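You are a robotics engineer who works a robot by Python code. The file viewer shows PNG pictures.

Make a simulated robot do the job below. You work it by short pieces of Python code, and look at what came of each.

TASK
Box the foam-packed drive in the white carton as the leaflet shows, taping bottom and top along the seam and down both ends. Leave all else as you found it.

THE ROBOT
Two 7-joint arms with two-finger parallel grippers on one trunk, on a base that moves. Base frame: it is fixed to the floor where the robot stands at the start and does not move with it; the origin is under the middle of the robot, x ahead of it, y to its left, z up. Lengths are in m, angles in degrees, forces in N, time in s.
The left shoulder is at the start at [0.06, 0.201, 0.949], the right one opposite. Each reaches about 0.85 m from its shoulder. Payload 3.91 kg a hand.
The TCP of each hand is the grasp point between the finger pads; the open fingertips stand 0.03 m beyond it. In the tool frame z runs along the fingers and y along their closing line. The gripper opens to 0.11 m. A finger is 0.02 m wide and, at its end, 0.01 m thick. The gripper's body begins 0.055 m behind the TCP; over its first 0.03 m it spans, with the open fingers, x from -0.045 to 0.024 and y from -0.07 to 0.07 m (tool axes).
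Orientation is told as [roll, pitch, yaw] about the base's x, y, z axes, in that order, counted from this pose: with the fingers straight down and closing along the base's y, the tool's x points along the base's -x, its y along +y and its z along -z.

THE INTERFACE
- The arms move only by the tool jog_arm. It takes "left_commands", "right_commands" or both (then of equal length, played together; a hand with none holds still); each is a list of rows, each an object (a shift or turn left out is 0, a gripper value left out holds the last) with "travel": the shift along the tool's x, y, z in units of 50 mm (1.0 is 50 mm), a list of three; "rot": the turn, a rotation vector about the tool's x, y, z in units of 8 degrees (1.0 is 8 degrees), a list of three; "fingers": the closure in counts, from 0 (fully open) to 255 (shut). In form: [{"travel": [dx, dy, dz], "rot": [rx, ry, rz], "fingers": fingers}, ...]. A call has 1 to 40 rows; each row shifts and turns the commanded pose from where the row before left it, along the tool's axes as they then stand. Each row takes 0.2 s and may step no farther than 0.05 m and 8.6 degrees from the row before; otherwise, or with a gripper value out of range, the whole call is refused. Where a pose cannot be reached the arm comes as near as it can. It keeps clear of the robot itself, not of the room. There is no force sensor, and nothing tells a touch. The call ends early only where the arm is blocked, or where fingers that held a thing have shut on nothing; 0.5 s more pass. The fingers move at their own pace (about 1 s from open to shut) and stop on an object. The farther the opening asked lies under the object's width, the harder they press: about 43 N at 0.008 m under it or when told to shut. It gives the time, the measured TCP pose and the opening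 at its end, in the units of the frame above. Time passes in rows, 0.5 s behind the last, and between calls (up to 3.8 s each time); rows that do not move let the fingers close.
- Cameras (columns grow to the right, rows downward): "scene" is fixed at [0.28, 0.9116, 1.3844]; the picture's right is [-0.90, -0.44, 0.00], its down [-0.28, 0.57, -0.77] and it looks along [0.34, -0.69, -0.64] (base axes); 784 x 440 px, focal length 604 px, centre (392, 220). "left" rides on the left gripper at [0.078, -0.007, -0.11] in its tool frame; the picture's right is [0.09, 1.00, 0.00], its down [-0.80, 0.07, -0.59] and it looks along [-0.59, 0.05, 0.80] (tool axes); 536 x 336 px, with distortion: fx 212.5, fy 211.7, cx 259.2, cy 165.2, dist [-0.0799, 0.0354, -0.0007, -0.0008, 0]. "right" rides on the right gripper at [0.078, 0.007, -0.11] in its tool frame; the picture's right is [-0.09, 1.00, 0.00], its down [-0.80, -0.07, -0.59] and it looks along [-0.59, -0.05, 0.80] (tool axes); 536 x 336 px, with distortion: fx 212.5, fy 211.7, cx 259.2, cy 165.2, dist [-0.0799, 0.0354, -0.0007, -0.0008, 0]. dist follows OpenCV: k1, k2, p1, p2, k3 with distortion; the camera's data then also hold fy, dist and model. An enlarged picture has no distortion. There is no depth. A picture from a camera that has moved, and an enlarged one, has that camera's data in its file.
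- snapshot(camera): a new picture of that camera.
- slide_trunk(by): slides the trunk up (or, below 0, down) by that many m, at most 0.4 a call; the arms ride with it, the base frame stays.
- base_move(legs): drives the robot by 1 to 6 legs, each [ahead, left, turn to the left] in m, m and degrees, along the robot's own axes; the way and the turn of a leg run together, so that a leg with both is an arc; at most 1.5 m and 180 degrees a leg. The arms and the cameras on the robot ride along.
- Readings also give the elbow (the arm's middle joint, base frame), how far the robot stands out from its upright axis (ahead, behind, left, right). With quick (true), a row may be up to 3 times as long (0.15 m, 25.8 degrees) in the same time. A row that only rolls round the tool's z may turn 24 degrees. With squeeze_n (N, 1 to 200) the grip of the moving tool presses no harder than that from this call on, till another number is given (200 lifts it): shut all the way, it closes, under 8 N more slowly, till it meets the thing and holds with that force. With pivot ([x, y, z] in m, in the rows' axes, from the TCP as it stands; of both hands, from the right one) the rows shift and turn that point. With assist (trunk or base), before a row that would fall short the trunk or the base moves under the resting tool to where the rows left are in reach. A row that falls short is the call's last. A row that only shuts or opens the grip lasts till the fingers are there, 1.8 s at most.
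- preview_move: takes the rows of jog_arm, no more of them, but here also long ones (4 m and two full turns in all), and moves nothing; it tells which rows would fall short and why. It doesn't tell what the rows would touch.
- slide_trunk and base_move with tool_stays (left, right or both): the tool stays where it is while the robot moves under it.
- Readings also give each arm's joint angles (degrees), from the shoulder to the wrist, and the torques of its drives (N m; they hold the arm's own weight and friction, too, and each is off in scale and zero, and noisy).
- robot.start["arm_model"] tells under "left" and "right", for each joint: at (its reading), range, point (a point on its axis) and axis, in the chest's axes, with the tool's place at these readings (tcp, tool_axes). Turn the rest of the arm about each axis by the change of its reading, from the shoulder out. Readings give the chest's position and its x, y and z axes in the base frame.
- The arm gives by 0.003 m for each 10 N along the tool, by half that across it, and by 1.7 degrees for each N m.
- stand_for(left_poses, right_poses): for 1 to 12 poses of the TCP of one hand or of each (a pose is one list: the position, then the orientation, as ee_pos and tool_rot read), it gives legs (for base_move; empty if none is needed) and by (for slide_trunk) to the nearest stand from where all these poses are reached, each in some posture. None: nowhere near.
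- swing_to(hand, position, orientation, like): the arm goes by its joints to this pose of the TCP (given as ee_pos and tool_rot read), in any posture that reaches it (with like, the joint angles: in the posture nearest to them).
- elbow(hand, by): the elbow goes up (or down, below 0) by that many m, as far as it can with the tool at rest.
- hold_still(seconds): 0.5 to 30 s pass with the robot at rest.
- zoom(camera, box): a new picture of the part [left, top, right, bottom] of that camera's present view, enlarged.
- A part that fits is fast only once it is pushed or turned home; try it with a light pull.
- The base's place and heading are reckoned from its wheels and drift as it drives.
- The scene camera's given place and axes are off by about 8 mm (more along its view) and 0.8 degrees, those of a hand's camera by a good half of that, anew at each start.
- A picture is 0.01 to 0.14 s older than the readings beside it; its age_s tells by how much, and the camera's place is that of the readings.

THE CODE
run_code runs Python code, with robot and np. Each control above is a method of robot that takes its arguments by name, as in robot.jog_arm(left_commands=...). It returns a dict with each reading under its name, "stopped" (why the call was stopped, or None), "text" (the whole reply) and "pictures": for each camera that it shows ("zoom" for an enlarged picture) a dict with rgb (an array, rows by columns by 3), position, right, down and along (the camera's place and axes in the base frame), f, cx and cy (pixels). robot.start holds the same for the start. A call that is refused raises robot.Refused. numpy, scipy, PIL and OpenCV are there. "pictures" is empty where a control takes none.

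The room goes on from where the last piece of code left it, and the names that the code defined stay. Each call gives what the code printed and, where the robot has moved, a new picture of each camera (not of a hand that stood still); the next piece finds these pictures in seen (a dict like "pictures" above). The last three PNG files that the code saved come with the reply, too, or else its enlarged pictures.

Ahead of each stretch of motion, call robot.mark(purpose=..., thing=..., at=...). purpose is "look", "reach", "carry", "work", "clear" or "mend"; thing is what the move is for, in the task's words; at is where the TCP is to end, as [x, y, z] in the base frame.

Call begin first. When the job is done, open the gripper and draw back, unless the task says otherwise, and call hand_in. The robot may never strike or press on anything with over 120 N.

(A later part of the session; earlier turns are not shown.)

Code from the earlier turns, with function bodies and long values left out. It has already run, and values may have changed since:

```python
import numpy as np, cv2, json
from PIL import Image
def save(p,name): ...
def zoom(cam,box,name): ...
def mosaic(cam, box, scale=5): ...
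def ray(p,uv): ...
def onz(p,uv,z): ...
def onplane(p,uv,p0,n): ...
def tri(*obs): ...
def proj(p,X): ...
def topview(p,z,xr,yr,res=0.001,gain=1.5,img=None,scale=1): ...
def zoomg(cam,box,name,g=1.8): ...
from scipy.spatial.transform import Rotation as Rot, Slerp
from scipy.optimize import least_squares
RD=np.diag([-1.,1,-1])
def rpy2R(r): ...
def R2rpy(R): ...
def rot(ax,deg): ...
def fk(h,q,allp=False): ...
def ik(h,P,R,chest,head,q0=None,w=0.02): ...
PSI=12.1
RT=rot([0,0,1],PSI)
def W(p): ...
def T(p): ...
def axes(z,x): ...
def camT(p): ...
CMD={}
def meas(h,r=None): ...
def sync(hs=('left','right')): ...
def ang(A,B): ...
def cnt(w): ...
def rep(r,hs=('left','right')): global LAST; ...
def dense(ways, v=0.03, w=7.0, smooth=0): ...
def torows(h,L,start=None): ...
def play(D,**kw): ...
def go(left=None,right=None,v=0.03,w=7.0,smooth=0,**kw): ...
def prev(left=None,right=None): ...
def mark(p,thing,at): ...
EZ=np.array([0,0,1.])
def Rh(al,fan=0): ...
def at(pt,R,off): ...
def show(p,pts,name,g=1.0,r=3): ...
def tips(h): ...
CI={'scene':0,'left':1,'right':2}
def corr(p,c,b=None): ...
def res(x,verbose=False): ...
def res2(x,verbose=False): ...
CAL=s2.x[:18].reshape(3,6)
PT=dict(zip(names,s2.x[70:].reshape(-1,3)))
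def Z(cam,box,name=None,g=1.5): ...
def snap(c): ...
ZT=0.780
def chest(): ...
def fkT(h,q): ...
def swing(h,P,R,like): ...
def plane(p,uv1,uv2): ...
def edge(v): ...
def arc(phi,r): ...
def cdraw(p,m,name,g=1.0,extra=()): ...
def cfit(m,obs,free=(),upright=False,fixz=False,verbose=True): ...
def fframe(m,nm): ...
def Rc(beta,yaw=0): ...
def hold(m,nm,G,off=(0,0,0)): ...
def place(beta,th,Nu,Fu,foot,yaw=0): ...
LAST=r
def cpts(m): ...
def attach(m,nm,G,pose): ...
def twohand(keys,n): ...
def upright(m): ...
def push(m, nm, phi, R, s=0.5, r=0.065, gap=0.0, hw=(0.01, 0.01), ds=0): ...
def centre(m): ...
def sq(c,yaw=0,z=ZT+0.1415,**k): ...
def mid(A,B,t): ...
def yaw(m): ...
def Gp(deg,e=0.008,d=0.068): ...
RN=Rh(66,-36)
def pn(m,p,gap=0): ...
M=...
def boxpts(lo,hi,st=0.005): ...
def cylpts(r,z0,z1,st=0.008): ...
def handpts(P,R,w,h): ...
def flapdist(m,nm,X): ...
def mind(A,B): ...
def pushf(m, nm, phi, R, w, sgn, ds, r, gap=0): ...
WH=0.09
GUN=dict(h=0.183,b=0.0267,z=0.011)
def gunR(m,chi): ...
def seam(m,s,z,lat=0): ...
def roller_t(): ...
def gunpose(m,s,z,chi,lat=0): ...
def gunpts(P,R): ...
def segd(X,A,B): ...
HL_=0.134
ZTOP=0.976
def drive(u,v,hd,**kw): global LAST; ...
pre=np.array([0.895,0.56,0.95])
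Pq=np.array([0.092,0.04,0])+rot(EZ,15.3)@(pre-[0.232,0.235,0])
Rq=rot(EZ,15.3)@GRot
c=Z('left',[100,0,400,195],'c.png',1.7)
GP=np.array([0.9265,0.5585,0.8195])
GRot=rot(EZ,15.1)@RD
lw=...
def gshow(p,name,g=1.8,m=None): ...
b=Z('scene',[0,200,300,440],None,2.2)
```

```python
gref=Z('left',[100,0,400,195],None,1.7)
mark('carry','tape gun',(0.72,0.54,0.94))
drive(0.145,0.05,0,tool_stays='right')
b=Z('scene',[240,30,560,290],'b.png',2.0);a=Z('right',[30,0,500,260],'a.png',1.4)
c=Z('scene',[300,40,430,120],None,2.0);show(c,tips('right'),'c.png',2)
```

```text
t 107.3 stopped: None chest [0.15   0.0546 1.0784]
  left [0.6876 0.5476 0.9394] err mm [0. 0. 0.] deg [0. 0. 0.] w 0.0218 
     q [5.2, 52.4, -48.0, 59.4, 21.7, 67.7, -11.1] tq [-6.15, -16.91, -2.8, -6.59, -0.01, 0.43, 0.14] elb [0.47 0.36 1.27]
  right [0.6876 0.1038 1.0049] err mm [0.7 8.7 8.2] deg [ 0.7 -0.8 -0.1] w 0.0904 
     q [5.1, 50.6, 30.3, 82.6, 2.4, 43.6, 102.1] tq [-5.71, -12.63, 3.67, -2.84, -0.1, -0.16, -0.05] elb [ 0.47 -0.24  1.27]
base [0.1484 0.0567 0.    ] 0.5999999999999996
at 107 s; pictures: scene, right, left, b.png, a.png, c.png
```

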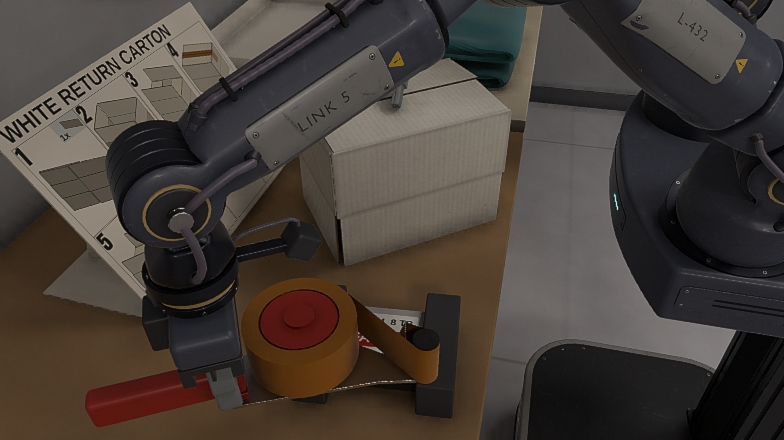

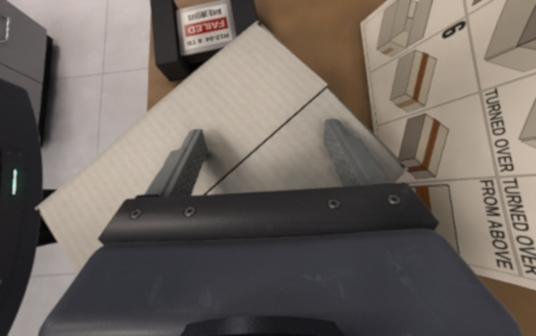

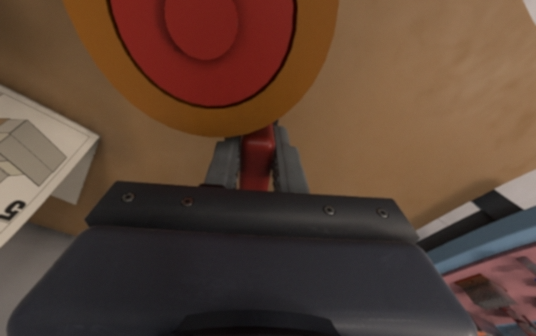

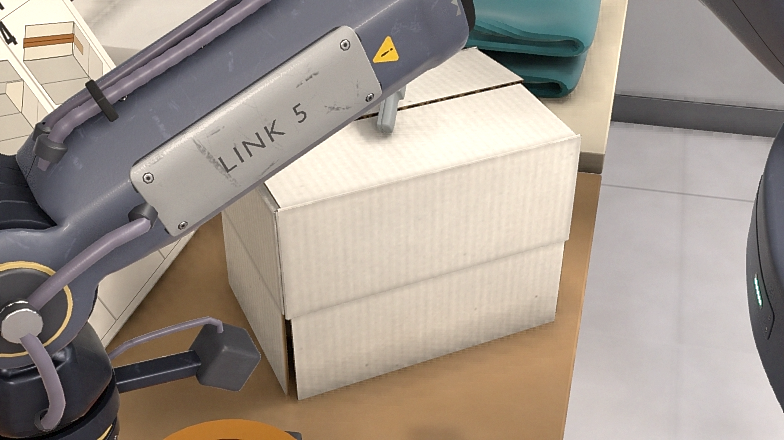

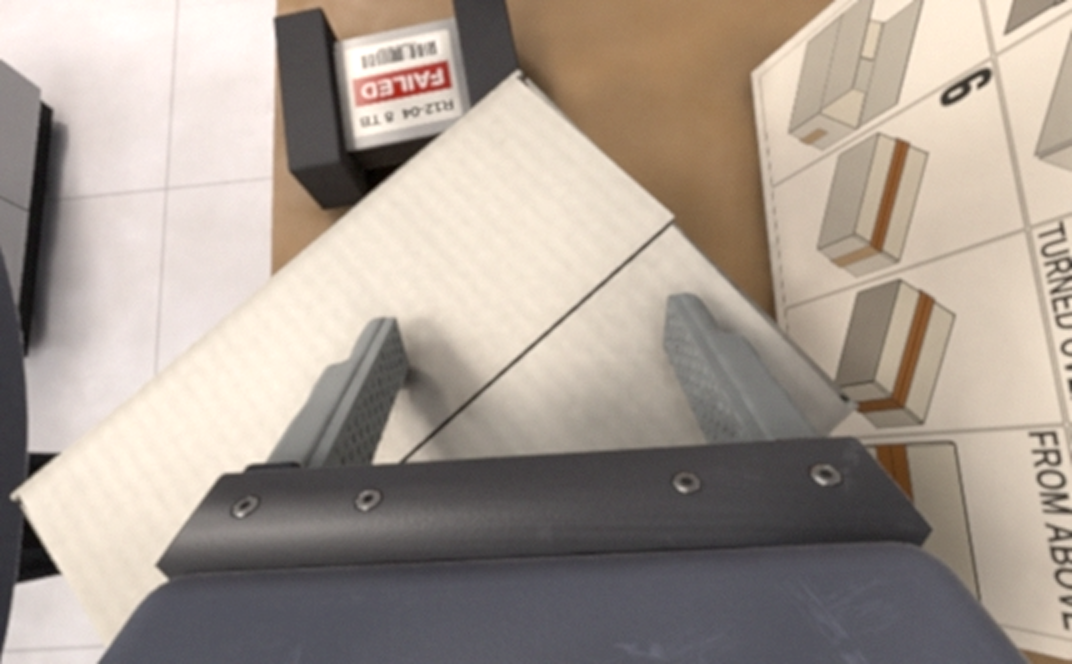

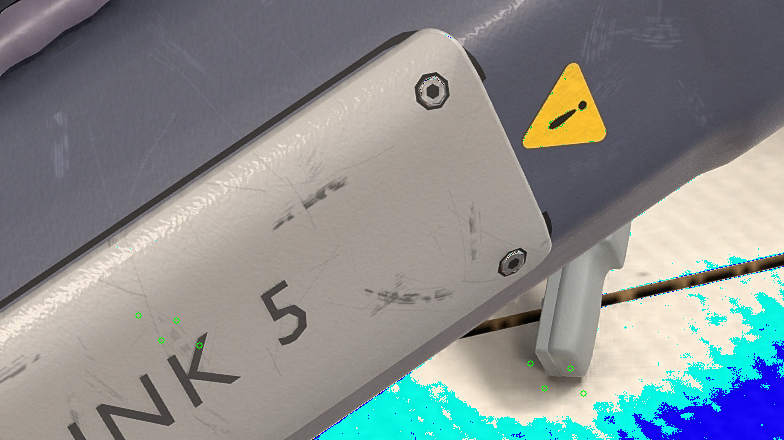

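```python
RT0=rot(EZ,12.1);ODO=np.zeros(3);OFF=np.zeros(3)
def setodo(o):
    global ODO,OFF,RT,PSI
    ODO=np.array(o,float);OFF=np.r_[ODO[:2],0];PSI=12.1-np.degrees(ODO[2]);RT=rot(EZ,PSI)
def T(p): return RT.T@np.array(p,float)+OFF
def W(p): return RT@(np.array(p,float)-OFF)
def camT2(p,cam):
    q=dict(p);Rm=RT0 if cam=='scene' else RT
    for k in('position','right','down','along'): q[k]=Rm.T@np.array(p[k],float)
    if cam!='scene': q['position']=q['position']+OFF
    return corr(q,CAL[CI[cam]])
def Z(cam,box,name=None,g=1.5): return camT2(zoomg(cam,[int(b) for b in box],name,g),cam)
def snap(c): return camT2(robot.snapshot(camera=c)['pictures'][c],c)
def register(hobs,sobs):
    # hobs: (hand picture, known point, uv); sobs: (scene picture, point by readings, uv)
    def f(x):
        B=rot(EZ,np.degrees(x[2])+1e-12);d=np.r_[x[:2],0];o=[]
        for p,X,uv in hobs: Y=B.T@(np.array(X)-d);o+=list((proj(p,Y)-uv)/p['f']*np.linalg.norm(Y-p['position'])*1000)
        for p,X,uv in sobs: Y=B@X+d;o+=list((proj(p,Y)-uv)/p['f']*np.linalg.norm(Y-p['position'])*1000)
        return np.r_[o,x[2]*100]
    s=least_squares(f,np.zeros(3));print('reg',s.x,s.fun.round(1));B=rot(EZ,np.degrees(s.x[2])+1e-12)
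    for h in CMD: CMD[h]=(B@CMD[h][0]+np.r_[s.x[:2],0],B@CMD[h][1])
    setodo(np.r_[(B@OFF)[:2]+s.x[:2],ODO[2]+s.x[2]])
g=Z('scene',[70,210,470,440],'b.png',2.2)
M=cfit(M,[(b,dict(Nd0t=(298,400),Nd1t=(555,319),Nu1c=(581,136),Nu0c=(277,211),Nd0c=(286,319),Nd1c=(569,239),Ld3t=(230,285)))],['L'],upright=True,fixz=True);print(centre(M),yaw(M))
```

```text
res mm [-0.2  0.2  0.6  1.1  0.1 -1.3 -0.2 -0.7  0.7  0.2 -0.7  0.3 -0.4 -0.1]
{'P': array([0.6918, 0.2348, 0.9215]), 'R': array([[-0.7862,  0.6179, -0.    ],
       [-0.6179, -0.7862,  0.    ],
       [ 0.    ,  0.    ,  1.    ]]), 'th': 90, 'Nu': 90, 'Lu': 90, 'Ru': 90, 'Fu': 90, 'L': np.float64(0.2615)}
[0.6443 0.0837 0.973 ] -51.83353137309557
at 107 s; pictures: b.png
```

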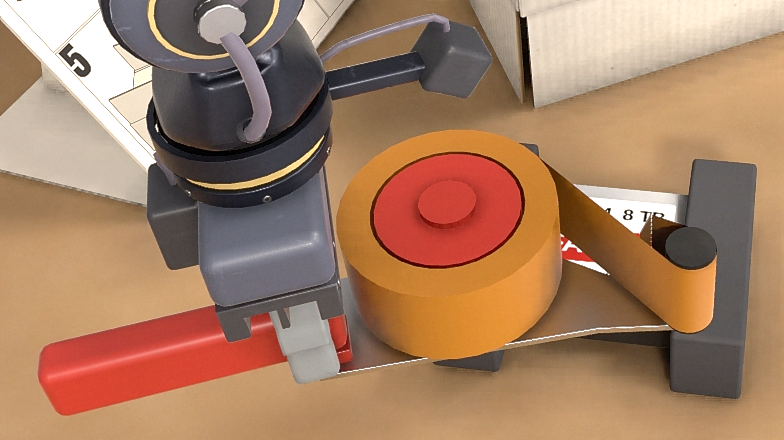

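```python
o=cpts(M);Pr,Rr=meas('right');Pl,Rl=meas('left')
register([(a,PT['r1'],(451,85)),(a,PT['r2'],(358,106)),(a,PT['r3'],(447,57)),(a,PT['r4'],(353,77)),(a,(0.8879,0.3905,0.783),(752,74)),(a,o['Nu0c'],(520,72)),(a,o['Nu1c'],(14,497))],
 [(c,Pr+Rr@[-.01,-.046,.03],(553,376)),(c,Pr+Rr@[.01,-.046,.03],(535,347)),(g,Pl+Rl@[0,.0205,.029],(317,380))])
Pl,Rl=meas('left')
for nm,uv,z in[('roller top',(690,246),0.011-0.026),('hub',(447,202),-0.019),('blade',(651,215),-0.017)]:
    print(nm,Rl.T@(onplane(g,uv,Pl+z*Rl[:,2],Rl[:,2])-Pl))
CMD['right']=(meas('right')[0]-[0,0,0.007],meas('right')[1])
cdraw(Z('right',[30,0,500,260],None,1.4),M,'a.png')
def boxdist(m,X,zt):
    Y=(X-np.r_[centre(m)[:2],0])@m['R'];hi=np.array([0.134,0.093,zt]);lo=np.array([-.134,-.093,0]);return np.linalg.norm(Y-np.clip(Y,lo,hi),axis=1).min()
def armd(X,h='right'):
    _,_,pts=fkT(h,LAST[h+'_joint angles']);return min(segd(X,pts[1],pts[3]),segd(X,pts[3],pts[5]))-0.05
q0=np.array(LAST['left_joint angles']);H=handpts(*meas('right'),WH,'right')
tg=gunpose(M,-0.155,1.005,0,lat=-0.02)
q1,e,el=ik('left',*tg,*chest(),[-20,20,0,135,-35,-50,10]);print(q1,e,el)
for t in np.linspace(0,1,11):
    p,r,pts=fkT('left',q0+(q1-q0)*t);Gp_={**gunpts(p,r),**handpts(p,r,.022,'left')};X=np.vstack(list(Gp_.values()));print('  ',p,(p+r@roller_t()),round(boxdist(M,X,ZTOP),3),round(armd(X),3),round(mind(Gp_,H),3))
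q=q1
for k in[gunpose(M,-.16,ZTOP-.06,0),gunpose(M,-HL_,ZTOP+.0125,0),gunpose(M,-0.07,ZTOP+.0125,0),gunpose(M,0.04,ZTOP+.0125,-10),gunpose(M,HL_,ZTOP+.0125,-50),gunpose(M,HL_+.0125,ZTOP-.07,-55)]:
    q,e,el=ik('left',*k,*chest(),q);print(q,e,el)
```

```text
reg [-0.0001  0.     -0.01  ] [ 2.1  3.5 -1.5  2.1  1.3  3.7  0.1  3.8  1.4 -1.9 -0.8 -4.1 -1.5 -2.8 -0.9 -0.1 -0.   0.9  1.2 -4.  -1. ]
roller top [ 0.179   0.0344 -0.015 ]
hub [ 0.0737 -0.0232 -0.019 ]
blade [ 0.1666  0.0124 -0.017 ]
[-34.   6.   8. 144. -11. -45.  -8.] 0.0 [0.2402 0.349  1.4017]
   [0.6931 0.5382 0.9419] [0.5233 0.4719 0.9303] 0.19 0.465 0.299
   [0.7115 0.5011 0.9451] [0.5406 0.4463 0.9112] 0.154 0.435 0.267
   [0.7276 0.4542 0.9528] [0.5585 0.4141 0.8965] 0.11 0.396 0.226
   [0.739  0.3984 0.9663] [0.576  0.3755 0.8872] 0.059 0.343 0.178
   [0.743  0.3355 0.9865] [0.5916 0.3308 0.8844] 0.002 0.285 0.122
   [0.7363 0.2677 1.0134] [0.6033 0.2803 0.8888] 0.0 0.225 0.061
   [0.7161 0.1985 1.0461] [0.6086 0.2251 0.9009] 0.0 0.157 0.002
   [0.6803 0.1319 1.0827] [0.6045 0.1668 0.9202] 0.0 0.105 0.001
   [0.6278 0.0726 1.1206] [0.588  0.1079 0.9458] 0.0 0.052 0.0
   [0.5596 0.0256 1.1562] [0.5567 0.0522 0.9756] 0.0 0.058 0.029
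   [ 0.4789 -0.0043  1.1863] [0.5099 0.0043 1.0065] 0.024 0.089 0.1
[-32.  32.   5. 146. -13. -71. -15.] 0.0 [0.3602 0.2628 1.3813]
[-30.  13.   6. 141. -17. -49.  -6.] 0.0 [0.275  0.3298 1.4016]
[-20.  13.   2. 135. -38. -48.   7.] 0.0 [0.282  0.3414 1.3972]
[ -6.  20.  -6. 115. -70. -52.  41.] 0.0 [0.3254 0.3505 1.3813]
[  8.  46. -12.  72. -87. -66. 105.] 0.0 [0.4484 0.3655 1.2902]
[ 14.  58. -10.  65. -86. -69. 104.] 0.0 [0.4875 0.3786 1.2249]
at 107 s; pictures: a.png
```

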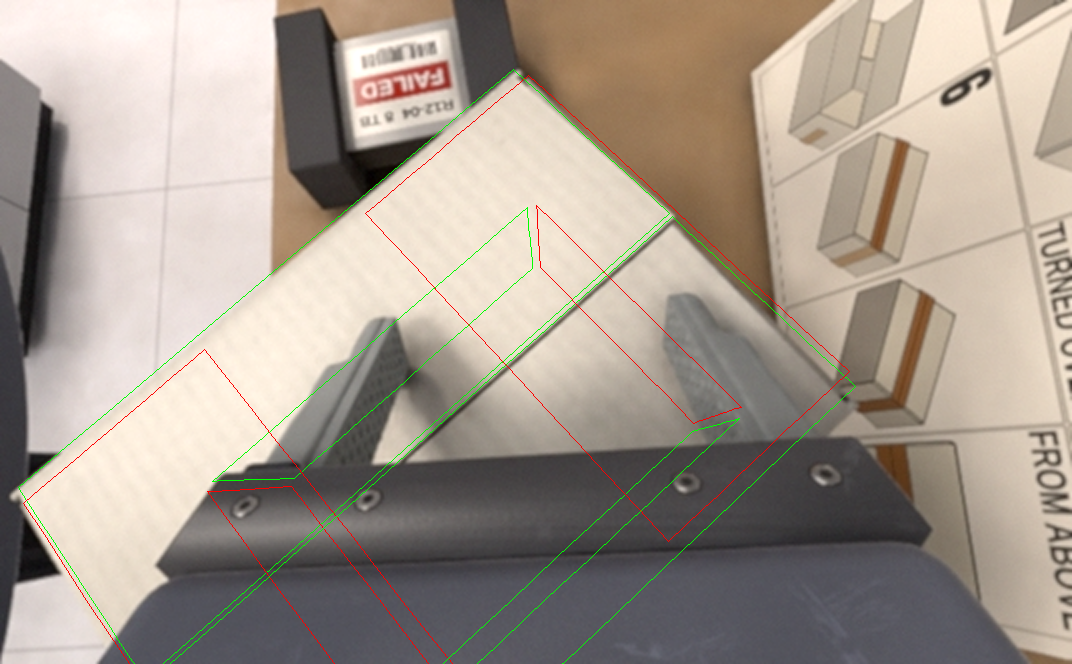

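```python
M['P']=M['P']+0.0025*M['R'][:,1];M.pop('L',None)
gl=Z('left',[40,0,400,195],'a.png',1.7)
Ra=axes((np.cos(.1),np.sin(.1),-0.25),(0,0,-1))
lw=[((0.62,0.33,1.15),Ra),((0.56,0.15,1.205),axes((np.cos(-.45),np.sin(-.45),0),(0,0,-1))),gunpose(M,-0.16,1.01,0,lat=-0.01),gunpose(M,-0.166,ZTOP-0.02,0),gunpose(M,-0.162,ZTOP-0.058,2)]
def check(lw,zt,w=8,v=0.04,smooth=1,every=2):
    H=handpts(*meas('right'),LAST['right_gripper_width'],'right');out=[]
    for p,r,_ in dense({'left':lw},v,w,smooth)['left'][::-every][::-1]:
        G_={**gunpts(p,r),**handpts(p,r,.022,'left')};X=np.vstack(list(G_.values()));out.append([round(1000*x) for x in(boxdist(M,X,zt),armd(X),mind(G_,H),X[:,2].min()-ZT)])
    print(out)
check(lw,ZTOP);prev(left=lw)
```

```text
[[170, 436, 272, 116], [138, 395, 235, 113], [106, 356, 202, 118], [85, 317, 172, 134], [79, 277, 147, 164], [73, 210, 103, 190], [42, 147, 66, 213], [35, 113, 38, 231], [29, 99, 48, 225], [24, 80, 86, 219], [18, 73, 102, 177], [16, 71, 109, 126]]
every row is in reach
at 107 s; pictures: scene, a.png
```

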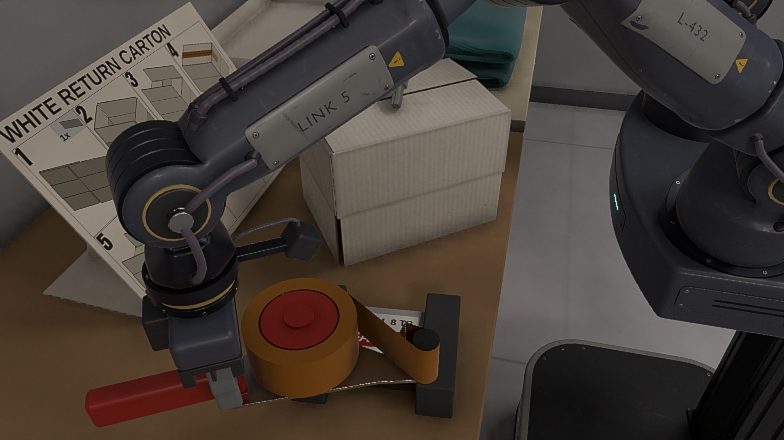

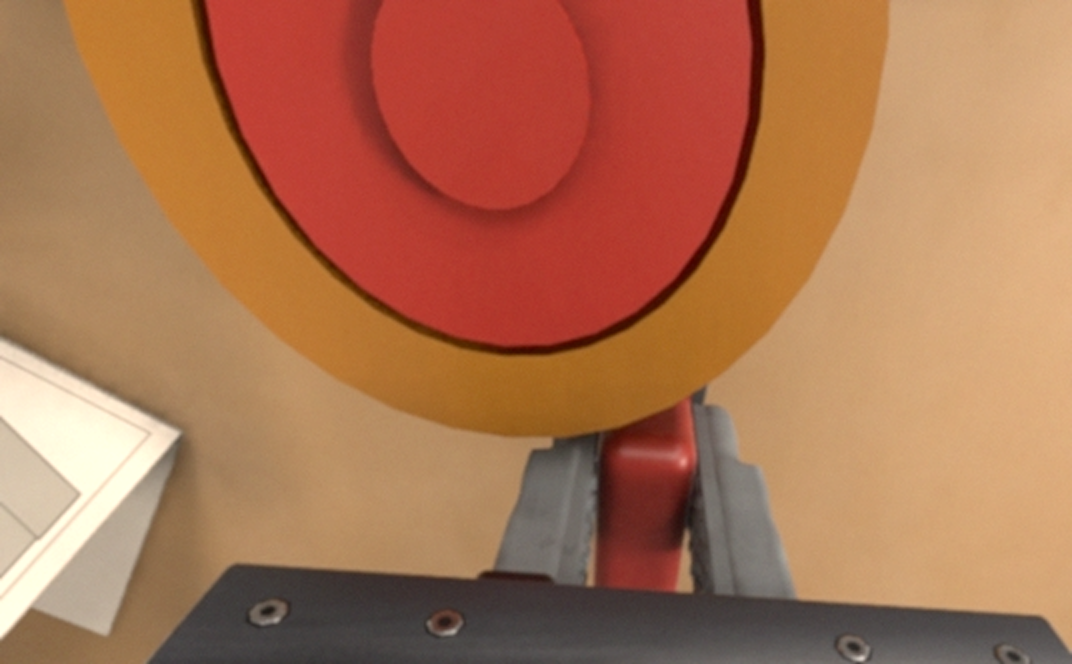

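```python
Pl,Rl=meas('left')
def circ(p,uvs,z):
    P,R=meas('left');Y=np.array([R.T@(onplane(p,uv,P+z*R[:,2],R[:,2])-P) for uv in uvs])[:,:2];A=np.c_[2*Y,np.ones(len(Y))];x=np.linalg.lstsq(A,(Y**2).sum(1),rcond=None)[0];return x[:2],np.sqrt(x[2]+x[:2]@x[:2])
print(circ(gl,[(66,5),(146,193),(330,378),(528,437),(738,360),(871,135),(887,5)],-0.0155))
mark('carry','tape gun',lw[2][0]);go(left=lw[:3],v=0.04,w=7,smooth=2)
b=Z('scene',[380,0,580,140],None,2.0);gshow(b,'b.png',2.0)
```

```text
(array([ 0.0741, -0.0275]), np.float64(0.051873878458237425))
t 112.6 stopped: None chest [0.1491 0.0511 1.0792]
  left [ 0.4835 -0.0197  1.1886] err mm [-1.  -1.2 -1.4] deg [-0.2  0.5 -0. ] w 0.0218 
     q [-112.5, 30.7, -80.5, 141.4, -27.5, -54.4, 31.4] tq [-1.54, -3.28, -1.9, -6.99, 1.05, -1.86, 0.16] elb [0.14 0.2  1.41]
at 113 s; pictures: scene, right, left, b.png
```

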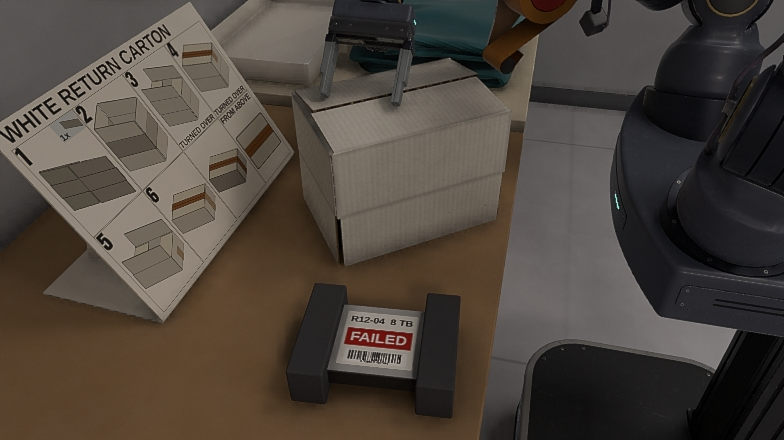

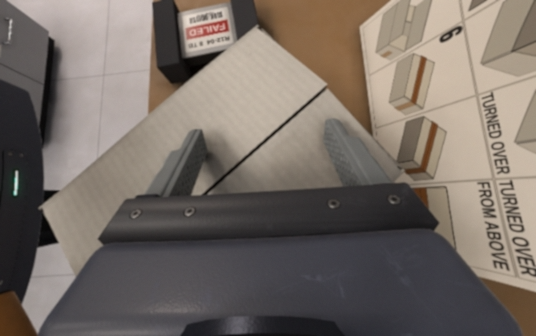

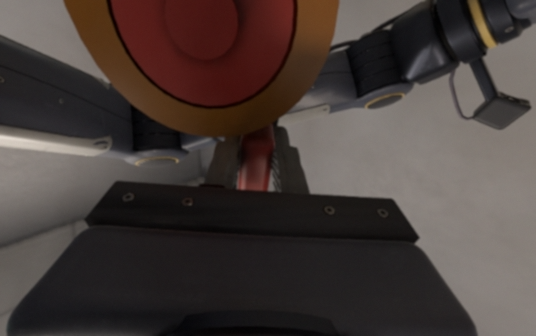

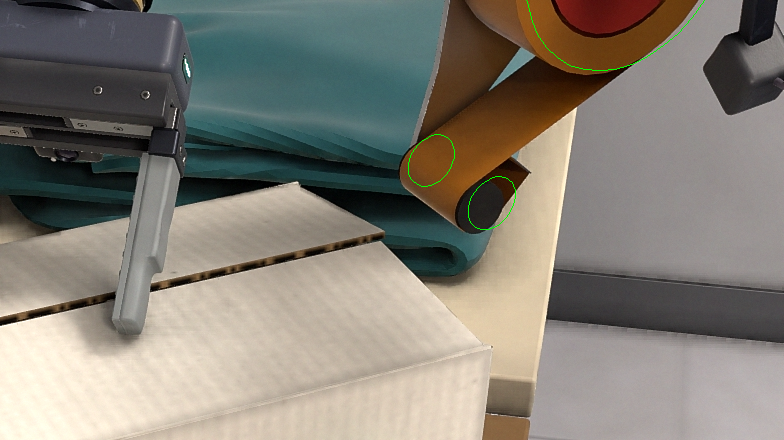

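```python
print(onz(gl,(181,433),0.783))
Pl,Rl=meas('left')
for nm,uv,z in[('roller top',(480,205),-0.015),('blade',(530,172),-0.017)]: print(nm,Rl.T@(onplane(b,uv,Pl+z*Rl[:,2],Rl[:,2])-Pl))
def inbox(X,m=None):
    m=m or M;Y=(np.array(X)-np.r_[centre(m)[:2],0])@m['R'];return Y*[-1,1,1]
print(inbox(onz(b,(380,240),0.976)),inbox(onz(b,(489,348),0.974)),inbox(onz(b,(299,184),0.974)))
print(inbox(tips('right')))
path=[gunpose(M,-.16,ZTOP-.06,0),gunpose(M,-HL_,ZTOP+.0125,0),gunpose(M,-0.07,ZTOP+.0125,0),gunpose(M,0.04,ZTOP+.0125,-10),gunpose(M,HL_,ZTOP+.0125,-50),gunpose(M,HL_+.0125,ZTOP-.07,-55)]
RS=(CMD['right'][0]+0.09*M['R'][:,1],CMD['right'][1])
prev(left=path,right=[CMD['right']]*2+[RS]*4)
```

```text
[0.8847 0.3891 0.783 ]
roller top [ 0.1796  0.035  -0.015 ]
blade [ 0.1679  0.0114 -0.017 ]
[-0.135   0.0106  0.976 ] [-0.127  -0.0972  0.974 ] [-0.1323  0.0864  0.974 ]
[[ 0.0151 -0.0243  0.9807]
 [ 0.0073 -0.0305  0.9806]
 [ 0.0236 -0.0353  0.9951]
 [ 0.0158 -0.0415  0.995 ]
 [ 0.0861  0.0322  0.9819]
 [ 0.0939  0.0384  0.982 ]
 [ 0.0946  0.0212  0.9963]
 [ 0.1024  0.0274  0.9964]]
every row is in reach
at 113 s; pictures: scene
```

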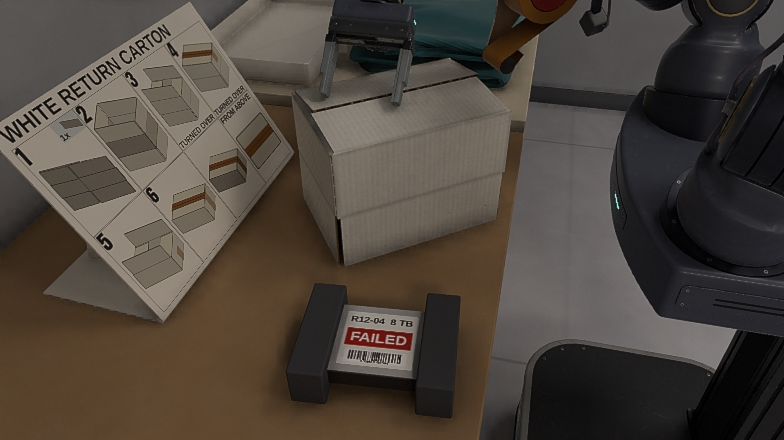

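```python
GUN['b']=0.034
Pr,Rr=CMD['right'];RH2=rot([0,1,0],1.0)@Rr;Pr2=Pr-[0,0,0.009]
lw=[gunpose(M,-0.166,ZTOP-0.02,3),gunpose(M,-0.160,ZTOP-0.06,4),(*gunpose(M,-0.149,ZTOP-0.06,4),None,2)]
mark('work','tape gun',lw[-1][0]);go(left=lw,right=[(Pr2,RH2)]*3,v=0.02,smooth=1)
tq0=np.array(LAST['left_joint torques'])
def roller(): P,R=meas('left');return inbox(P+R@roller_t())
print(roller())
go(left=[(*gunpose(M,-0.140,ZTOP-0.06,4),None,3)]);print(roller(),np.array(LAST['left_joint torques'])-tq0);print(inbox(tips('right'))[[0,4]])
b=Z('scene',[380,20,620,190],None,2.0);gshow(b,'b.png',2.0)
```

```text
t 115.2 stopped: None chest [0.1498 0.0525 1.0789]
  left [ 0.4847 -0.0323  1.093 ] err mm [-0.9 -2.  -0.2] deg [-0.1  0.2  0.1] w 0.0218 
     q [-86.4, 49.5, -52.7, 145.3, -12.9, -80.8, 21.1] tq [-1.76, -8.32, -2.5, -3.26, 0.91, -1.95, 0.18] elb [0.22 0.09 1.37]
  right [0.6876 0.0944 1.0021] err mm [-0.9 -2.5 13.2] deg [ 0.8 -0.2  0.5] w 0.0906 
     q [5.6, 51.6, 30.6, 82.0, 2.9, 43.9, 101.5] tq [-4.79, -11.65, 2.56, -2.22, -0.41, 0.18, 0.02] elb [ 0.47 -0.24  1.27]
[-0.1516  0.0008  0.9156]
t 116.1 stopped: None chest [0.1497 0.0522 1.079 ]
  left [ 0.4925 -0.0275  1.0925] err mm [-0.1 -2.8 -0.7] deg [-0.6  0.8 -0.4] w 0.0218 
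     q [-84.1, 49.3, -53.4, 144.9, -15.6, -81.8, 21.8] tq [-0.51, -8.15, -3.86, -3.26, 1.57, -1.61, -0.36] elb [0.24 0.09 1.37]
[-0.145   0.0024  0.9145] [ 1.25  0.17 -1.36  0.    0.66  0.34 -0.54]
[[ 0.014  -0.0239  0.9742]
 [ 0.0851  0.0323  0.9742]]
at 116 s; pictures: scene, right, left, b.png
```

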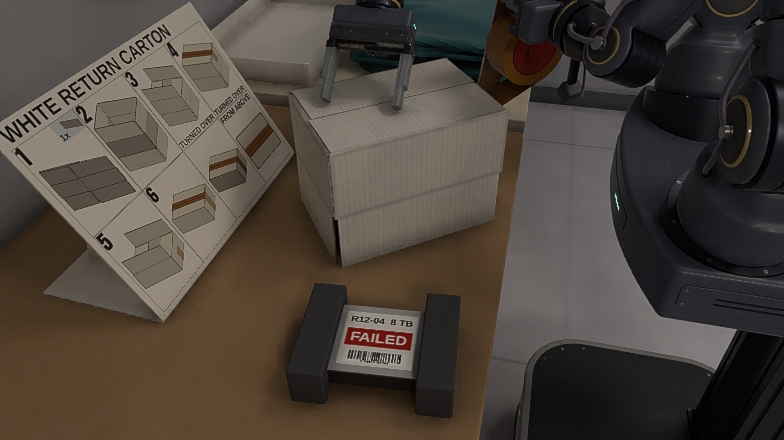

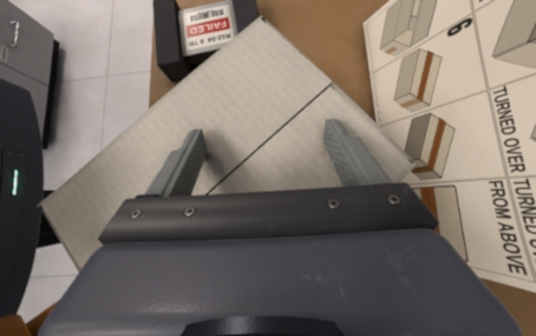

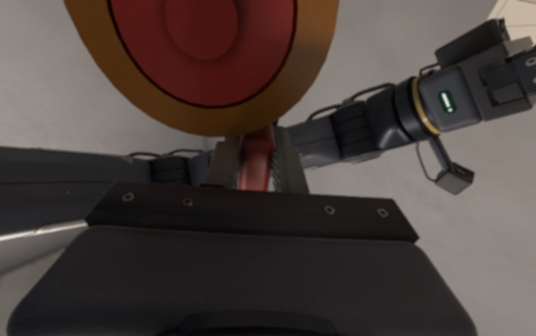

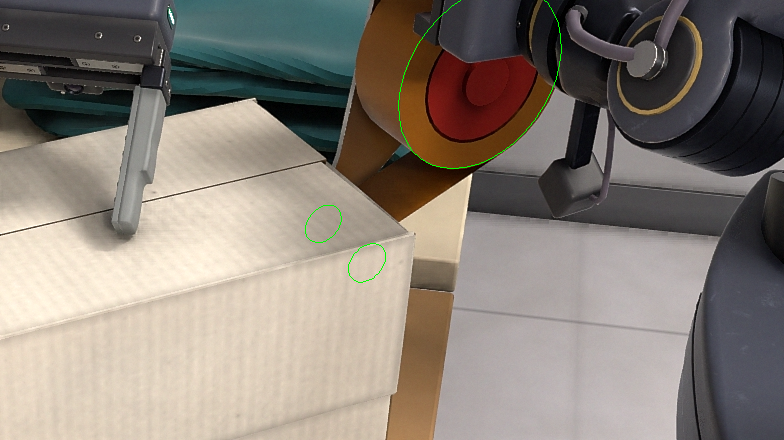

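```python
tr0=np.array(LAST['right_joint torques'])
go(right=[(CMD['right'][0]-[0,0,0.006],CMD['right'][1],None,2)]);print(np.array(LAST['right_joint torques'])-tr0,inbox(tips('right'))[[0,4]]);print(roller(),np.array(LAST['left_joint torques'])-tq0)
b=Z('scene',[240,30,560,290],None,2.0);cdraw(b,M,'b.png',1.7);Z('scene',[240,30,560,290],'a.png',1.8);
```

```text
t 116.9 stopped: None chest [0.1477 0.0521 1.0792]
  right [0.6883 0.0951 1.    ] err mm [-0.2 -1.8 17.1] deg [ 1.3 -0.3  0.3] w 0.0905 
     q [5.9, 52.0, 30.8, 81.9, 3.2, 43.8, 100.9] tq [-2.66, -6.48, -1.56, 0.2, -1.88, 0.38, -0.06] elb [ 0.47 -0.24  1.26]
[ 2.22  5.4  -4.19  2.32 -1.46  0.2  -0.1 ] [[ 0.0154 -0.0243  0.9722]
 [ 0.0862  0.032   0.9723]]
[-0.1442  0.0021  0.9147] [ 0.76 -0.38 -1.47 -0.08  0.55  0.49 -0.48]
at 117 s; pictures: scene, b.png, a.png
```

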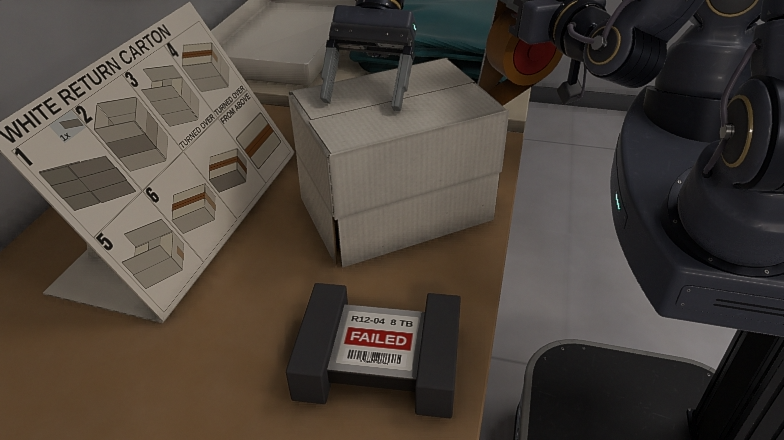

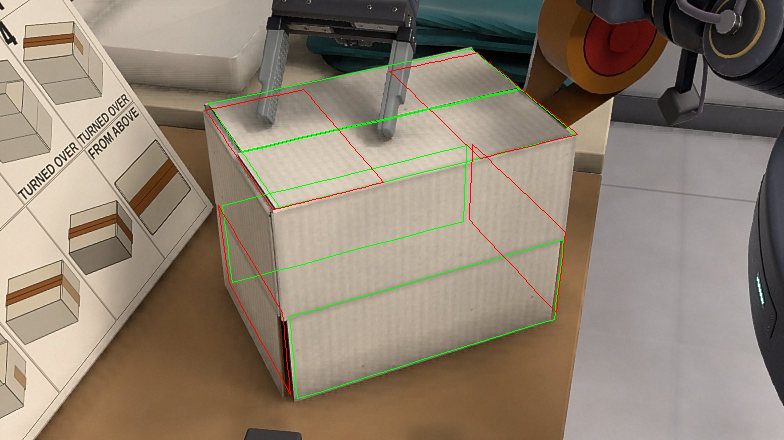

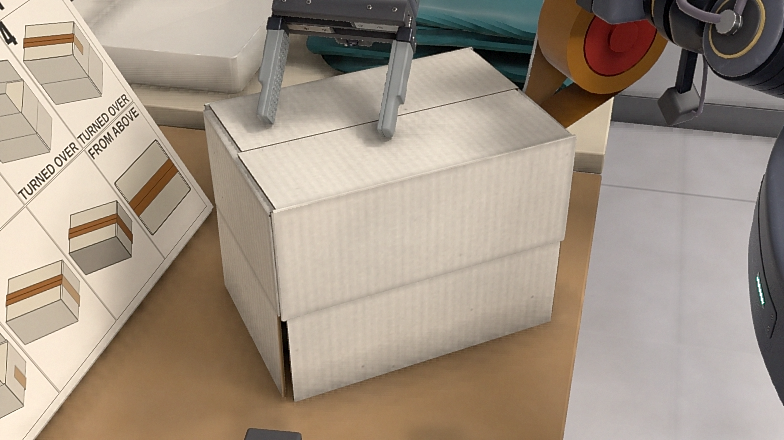

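```python
M=cfit({**M,'W':0.182},[(b,dict(Nd0t=(294,401),Nd1t=(551,320),Nu1c=(576,136),Nu0c=(273,212),Nd0c=(282,320),Nd1c=(565,240),Ld3t=(226,285)))],[],upright=True,fixz=True);M['P']=M['P']+0.001*M['R'][:,1];print(centre(M),yaw(M),roller())
def wrench(h,dtq,pt):
    # force at point pt (table frame) that explains a change of drive torques
    q=np.array(LAST[h+'_joint angles']);p0,r0,_=fkT(h,q);loc=r0.T@(pt-p0);J=[]
    for i in range(7):
        d=q.copy();d[i]+=0.1;p,r,_=fkT(h,d);J.append((p+r@loc-pt)/np.radians(0.1))
    wt=1/np.array([.5,.5,.4,.4,.15,.12,.06]);return -np.linalg.lstsq(np.array(J)*wt[:,None],dtq*wt,rcond=None)[0]
def feat(h,q):
    # gravity regressors: potential gradients of a few points on the links
    def U(q):
        p,r,pts=fk(h,q,True);return np.array([pts[1][2],pts[3][2],pts[4][2],pts[5][2],r[2,0],r[2,1],r[2,2]])
    return np.array([(U(q+0.1*np.eye(7)[i])-U(q))/np.radians(.1) for i in range(7)])
FREE={'left':[([28.4,-6.9,-2,105.9,-18.4,71.3,-26],[-1.33,-6.01,1.56,-5.69,.02,.05,.11],0),([20.3,-9.1,-1.6,113.2,-4.7,36,-36.3],[-1.6,-5.54,1.77,-5.9,.08,-.59,.15],0),([106.7,-44.5,108.1,150.8,-15.8,-42.6,-59.1],[-2.01,5.63,-2.25,-2.32,.24,-.72,.17],0),([-15.7,19.5,-5.5,149.1,22,-44.5,-117.2],[-2.73,-5.99,.75,-2.17,-.3,-.89,.14],0),([-33.3,59.1,-43.6,68.4,17.9,65,-95.4],[-5.53,-14.4,-2,-5.64,-.04,.12,.07],0),([-40.8,33.5,-47.1,71.4,16,82.5,-93.5],[-4.29,-8.61,-.59,-6.67,.23,.12,.18],0),([-55.9,10.4,-39.7,122,23.5,21,-104.8],[-2.56,-3.71,1.04,-5.51,.24,-.55,.13],0),([-15.3,37,-38.2,75.7,36.8,81.2,-116.5],[-5.41,-11.82,-.24,-5.32,.55,.28,.16],0),([-43.2,8.3,-40.7,120.9,25.8,37.4,-113.8],[-2.59,-2.56,1.53,-5.59,.47,-.08,.2],0),([10.2,52.5,-9.2,64.5,49.6,103.9,-130.5],[-5.94,-15.68,1.4,-4.59,.91,.7,.08],0),([5.7,53.5,-48.3,54.9,21.9,71,-10.6],[-5.63,-15.49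,-2.08,-5.25,.02,.01,.1],0),
([5.2,52.4,-48.1,59.4,21.6,67.8,-11.1],[-5.87,-16.7,-2.65,-6.45,.04,.38,.14],1),([-112.5,30.7,-80.5,141.4,-27.5,-54.4,31.4],[-1.54,-3.28,-1.9,-6.99,1.05,-1.86,.16],1),([-86.4,49.5,-52.7,145.3,-12.9,-80.8,21.1],[-1.76,-8.32,-2.5,-3.26,.91,-1.95,.18],1)],
'right':[([-64.9,24.9,-15,96,-6.6,75.5,52.9],[-2.68,-7.89,1.24,-6.23,.03,.04,.04],0),([-73.8,20.2,-31.5,120,-21.2,36.8,102.6],[-2.16,-5.44,1.07,-6.02,-.1,-.34,-.01],0),([-83.4,46.7,-55,126.7,-16.6,8.3,147.9],[-2.61,-8.75,-1.85,-4.11,-.1,-.35,0],0),([-92.8,63.7,-64.5,131.2,5.4,-10.8,137.9],[-2.04,-9.22,-3.72,-2.6,.25,-.68,.1],0),([10.8,33.2,17.8,80.8,5.9,65.9,91.9],[-5.94,-13.78,4.19,-5.35,.61,-.04,.05],0),([-21.5,56.4,20.9,52.6,-33.9,86.2,41.7],[-6.61,-16.75,3.67,-5.66,.04,.05,-.02],0),([-10.1,60.6,18.7,40.7,-6.8,76.7,117.6],[-7.42,-18.66,3.84,-5.42,.61,-.23,-.01],0),([.1,39.7,16.1,85,1.6,53.4,101.4],[-5.89,-14.27,4.49,-4.85,.54,-.13,.01],0)]}
def reg(h,q,g):
    F=feat(h,np.array(q,float));return np.c_[F,g*(F[:,3]+0.215*F[:,6]+0.06*F[:,4]-0.012*F[:,5]),np.eye(7)]
GM={}
for h in FREE:
    wt=np.tile(1/np.array([.5,.5,.4,.4,.15,.12,.06]),len(FREE[h]));A=np.vstack([reg(h,q,g_) for q,t,g_ in FREE[h]]);y=np.concatenate([t for q,t,g_ in FREE[h]])
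    GM[h]=np.linalg.lstsq(A*wt[:,None],y*wt,rcond=1e-6)[0];print(h,GM[h].round(2),(A@GM[h]-y).reshape(-1,7).std(0).round(2))
def force(h,gun=False):
    P,R=meas(h);return wrench(h,np.array(LAST[h+'_joint torques'])-reg(h,LAST[h+'_joint angles'],gun)@GM[h],P+R@(roller_t() if gun else np.array([0,0,.03])))
def st(): print('  roller',roller(),'F gun',(force('left',1)@M['R']*[-1,1,1]).round(1),'F right',(force('right')@M['R']*[-1,1,1]).round(1),'w',LAST['left_gripper_width'])
st()
go(left=[(*gunpose(M,-0.1395,ZTOP-0.058,4),None,1),gunpose(M,-0.1395,ZTOP-0.025,4)],v=0.008);st()
```

```text
res mm [ 0.1  0.3  0.7  0.8  0.6 -0.7 -0.4 -0.6  0.7  0.3 -0.7  0.1 -1.  -0.8]
{'P': array([0.6944, 0.2369, 0.9215]), 'R': array([[-0.7847,  0.6198, -0.    ],
       [-0.6198, -0.7847,  0.    ],
       [ 0.    ,  0.    ,  1.    ]]), 'th': 90, 'Nu': 90, 'Lu': 90, 'Ru': 90, 'Fu': 90, 'W': 0.182}
[0.649  0.0838 0.973 ] -51.69719523152992 [-0.1478  0.0014  0.9147]
left [  -55.85  1307.68 -1891.62   626.73    -0.      -0.01     1.21     4.44    -0.07     0.61    -0.33     0.4      0.01     0.04     0.13] [0.21 0.3  0.16 0.23 0.06 0.06 0.04]
right [-21931.26  -2004.47   2982.09   -931.71      0.08     -0.04      1.19      0.       -0.56      0.16      0.54      0.4       0.       -0.01
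     -0.  ] [0.11 0.32 0.15 0.18 0.04 0.03 0.03]
  roller [-0.1478  0.0014  0.9147] F gun [-2.7  1.2 -0.4] F right [-0.8 -0.6 21.4] w 0.0218
t 118.4 stopped: None chest [0.1475 0.0522 1.0792]
  left [ 0.4935 -0.0257  1.1279] err mm [-2.7 -2.9 -0.3] deg [-0.9  1.3 -0.5] w 0.0218 
     q [-89.6, 40.2, -59.5, 143.5, -20.8, -71.7, 22.7] tq [0.58, -6.06, -4.24, -5.24, 1.65, -1.67, -0.7] elb [0.21 0.14 1.4 ]
  roller [-0.1485  0.0005  0.9495] F gun [-5.  -0.8  0.1] F right [ 0.2 -0.8 20.7] w 0.0218
at 118 s; pictures: scene, left
```

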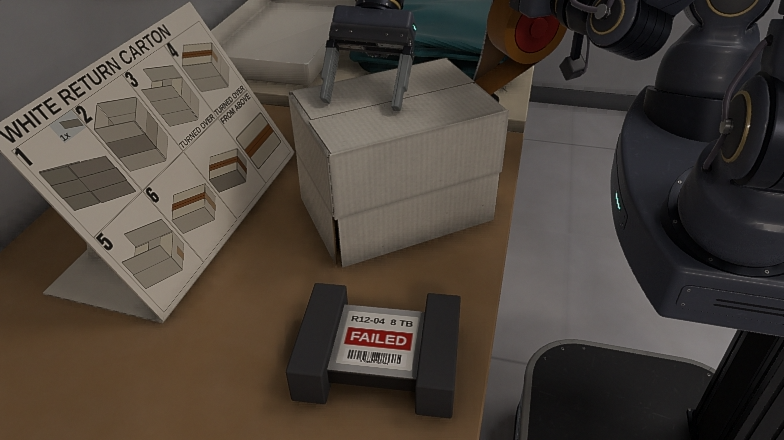

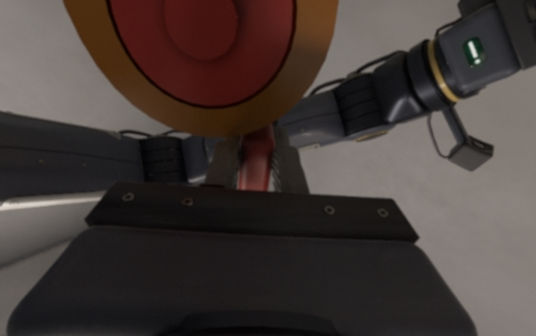

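```python
def reg(h,q,g):
    F=feat(h,np.array(q,float));return np.c_[F[:,[1,3,6]],g*(F[:,3]+0.215*F[:,6]+0.06*F[:,4]-0.012*F[:,5]),np.eye(7)]
for h in FREE:
    wt=np.tile(1/np.array([.5,.5,.4,.4,.15,.12,.06]),len(FREE[h]));A=np.vstack([reg(h,q,g_) for q,t,g_ in FREE[h]]);y=np.concatenate([t for q,t,g_ in FREE[h]])
    GM[h]=np.linalg.lstsq(A*wt[:,None],y*wt,rcond=1e-6)[0];print(h,GM[h].round(2),(A@GM[h]-y).reshape(-1,7).std(0).round(2))
lw=[gunpose(M,-0.1395,0.960,4),gunpose(M,-0.1395,0.969,4)]
for a_ in(25,50,70,90):
    t=np.radians(a_);lw.append(gunpose(M,-0.136-0.0125*np.cos(t)+0.009*np.cos(t)+0.004*np.sin(t),0.971+0.0135*np.sin(t),4))
lw+=[gunpose(M,-0.122,0.9845,5),gunpose(M,-0.110,0.984,6),gunpose(M,-0.097,0.984,7),gunpose(M,-0.085,0.9835,8)]
check(lw,ZTOP,smooth=0);prev(left=lw)
mark('work','tape gun',lw[-1][0]);go(left=lw);st()
b=Z('scene',[400,20,560,130],'b.png',2.0)
```

```text
left [21.6  21.24  1.2   4.5  -0.09  0.59 -0.35  0.33 -0.    0.04  0.13] [0.21 0.31 0.16 0.22 0.06 0.06 0.04]
right [24.74 21.93  1.27 -0.   -0.48  0.16  0.53  0.29  0.03  0.02  0.02] [0.22 0.37 0.17 0.16 0.05 0.03 0.04]
[[0, 72, 80, 177], [0, 70, 78, 189], [0, 69, 75, 192], [0, 68, 58, 192], [0, 64, 39, 191]]
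every row is in reach
t 120.8 stopped: None chest [0.1479 0.0519 1.0787]
  left [0.5299 0.001  1.1586] err mm [ 0.4 -2.4  1.6] deg [ 0.2 -0.3  0. ] w 0.0219 
     q [-87.6, 32.9, -67.5, 139.0, -33.4, -65.7, 20.1] tq [-0.79, -3.66, -1.29, -3.01, 0.67, -0.47, 0.39] elb [0.22 0.18 1.41]
  roller [-0.0849  0.0022  0.9855] F gun [-0.8  0.8  6.4] F right [-1.  -0.5 21.5] w 0.0219
at 121 s; pictures: scene, left, b.png
```

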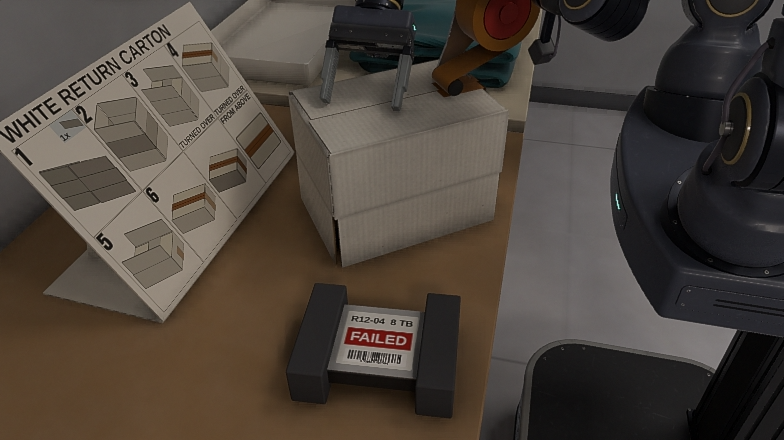

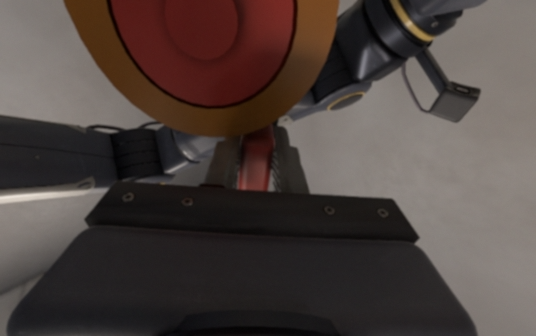

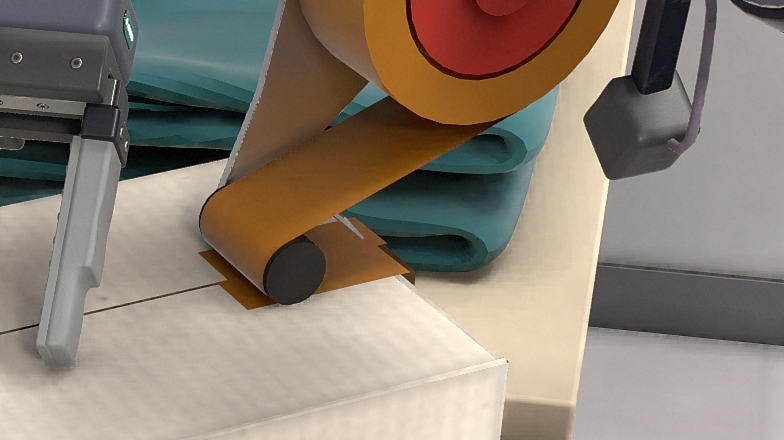

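```python
RS=rot(EZ,28)@Rh(90,42)
def lowtip(R,w): return min((R@np.array([sx*.01,sy*(w/2+d),.03]))[2] for sx in(-1,1) for sy in(-1,1) for d in(0,.01))
def presspose(m,s,lat,z,R): return seam(m,s,z,lat)-R@np.array([-.01,0,.03])
Ps=presspose(M,0.0,0.068,0.975,RS);Pr,Rr=CMD['right']
Hs=handpts(Ps,RS,WH,'right');print([round(mind(gunpts(*gunpose(M,s_,0.986,c_)),Hs),3) for s_,c_ in[(-.085,8),(0,0),(.06,-20),(.13,-50)]])
Lh=gunpose(M,-0.085,0.982,8)
rw=[(Pr+[0,0,0.012],Rr,None,2),(Pr+[0.003,-0.004,0.024],Rr),(Ps+[0,0,0.008],RS),(Ps+[0,0,0.002],RS)]
prev(right=rw)
mark('reach','white carton',Ps);go(left=[Lh]*4,right=rw,smooth=1);st();print(inbox(tips('right'))[[0,4]])
b=Z('scene',[280,0,560,160],'b.png',2.0)
```

```text
[np.float64(0.028), np.float64(0.027), np.float64(0.035), np.float64(0.071)]
every row is in reach
t 123.8 stopped: None chest [0.1498 0.0519 1.0786]
  left [0.5302 0.0015 1.1574] err mm [ 0.8 -1.9  1.9] deg [ 0.4 -0.8 -0.1] w 0.0218 
     q [-87.5, 33.1, -67.5, 139.1, -33.3, -66.2, 19.6] tq [-0.86, -3.38, -1.39, -2.3, 0.33, 0.16, 0.64] elb [0.22 0.18 1.41]
  right [0.6974 0.0184 1.012 ] err mm [ 0.3 -0.9  6. ] deg [0.1 0.3 0.1] w 0.0906 
     q [7.1, 57.4, 30.9, 60.8, -4.2, 80.7, 80.8] tq [-6.94, -16.98, 5.37, -4.22, 0.84, 0.08, 0.01] elb [ 0.49 -0.24  1.24]
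  roller [-0.0829  0.0026  0.9849] F gun [-0.5  1.2  9. ] F right [-0.4  0.2  0.4] w 0.0218
[[-0.045   0.0607  0.9832]
 [ 0.0441  0.0767  0.9829]]
at 124 s; pictures: scene, right, b.png
```

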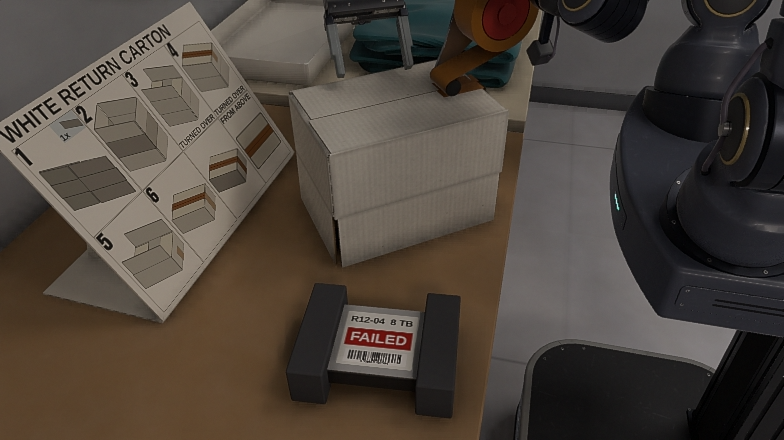

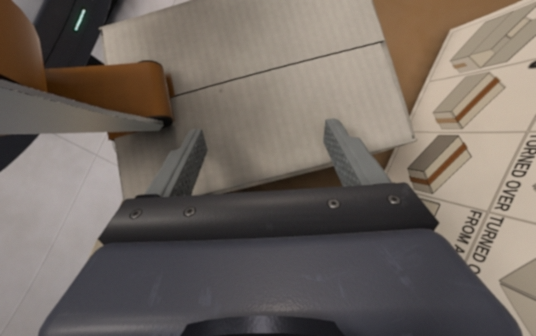

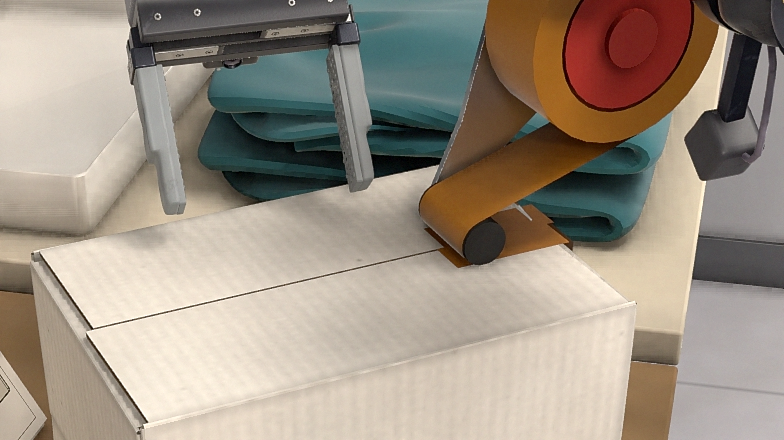

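```python
sync(['right'])
def gunF(m,s,z,chi,F,lat=0):
    # command that puts the roller at (s,z) while the carton pushes on it with F=(along,up)
    P,R=gunpose(m,s,z,chi,lat);Fw=-F[0]*m['R'][:,0]+F[1]*EZ
    Mo=np.cross(R@roller_t(),Fw)+np.cross(R@[.06,-.012,.01],-4.5*EZ)
    return P-0.0003*Fw,Rot.from_rotvec(-0.03*Mo).as_matrix()@R
Pq=(CMD['right'][0]-[0,0,0.0145],CMD['right'][1])
ss=np.linspace(-0.083,0.118,14);lw=[(*CMD['left'],None,3)]
for s_ in ss[1:]:
    ch_=np.interp(s_,[-.083,-0.03,0.118],[8,0,-52]);lw.append(gunF(M,s_,0.985,ch_,(-1,np.interp(s_,[-.08,.1],[8.5,6])),-0.001))
rw=[Pq]*len(lw);prev(left=lw,right=rw)
mark('work','tape gun',lw[-1][0]);go(left=lw,right=rw,v=0.045);st();print(inbox(tips('right'))[[0,4]])
b=Z('scene',[200,0,560,280],'b.png',2.0);a=Z('right',[60,0,500,240],'a.png',1.5)
```

```text
every row is in reach
t 127.5 stopped: None chest [0.1505 0.052  1.0791]
  left [0.8287 0.2408 1.1218] err mm [-0.7 -0.8  1. ] deg [-0.5  0.7 -0. ] w 0.0218 
     q [-12.9, 53.3, -49.6, 75.3, -63.7, -83.6, 109.4] tq [-5.84, -13.8, -2.21, -4.97, 0.67, -0.29, -0.35] elb [0.47 0.27 1.29]
  right [0.6977 0.0188 1.002 ] err mm [0.3 0.3 4.5] deg [ 0.1 -0.2  0.1] w 0.0901 
     q [7.6, 58.1, 30.7, 61.7, -4.2, 79.3, 79.9] tq [-6.46, -14.01, 3.25, -3.45, -0.19, -0.16, 0.07] elb [ 0.49 -0.25  1.23]
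  roller [ 0.1178 -0.001   0.9838] F gun [-0.2  0.1  6.1] F right [-0.9  0.2  7.2] w 0.0218
[[-0.0443  0.0608  0.9731]
 [ 0.0444  0.0765  0.9731]]
at 127 s; pictures: scene, right, left, b.png, a.png
```

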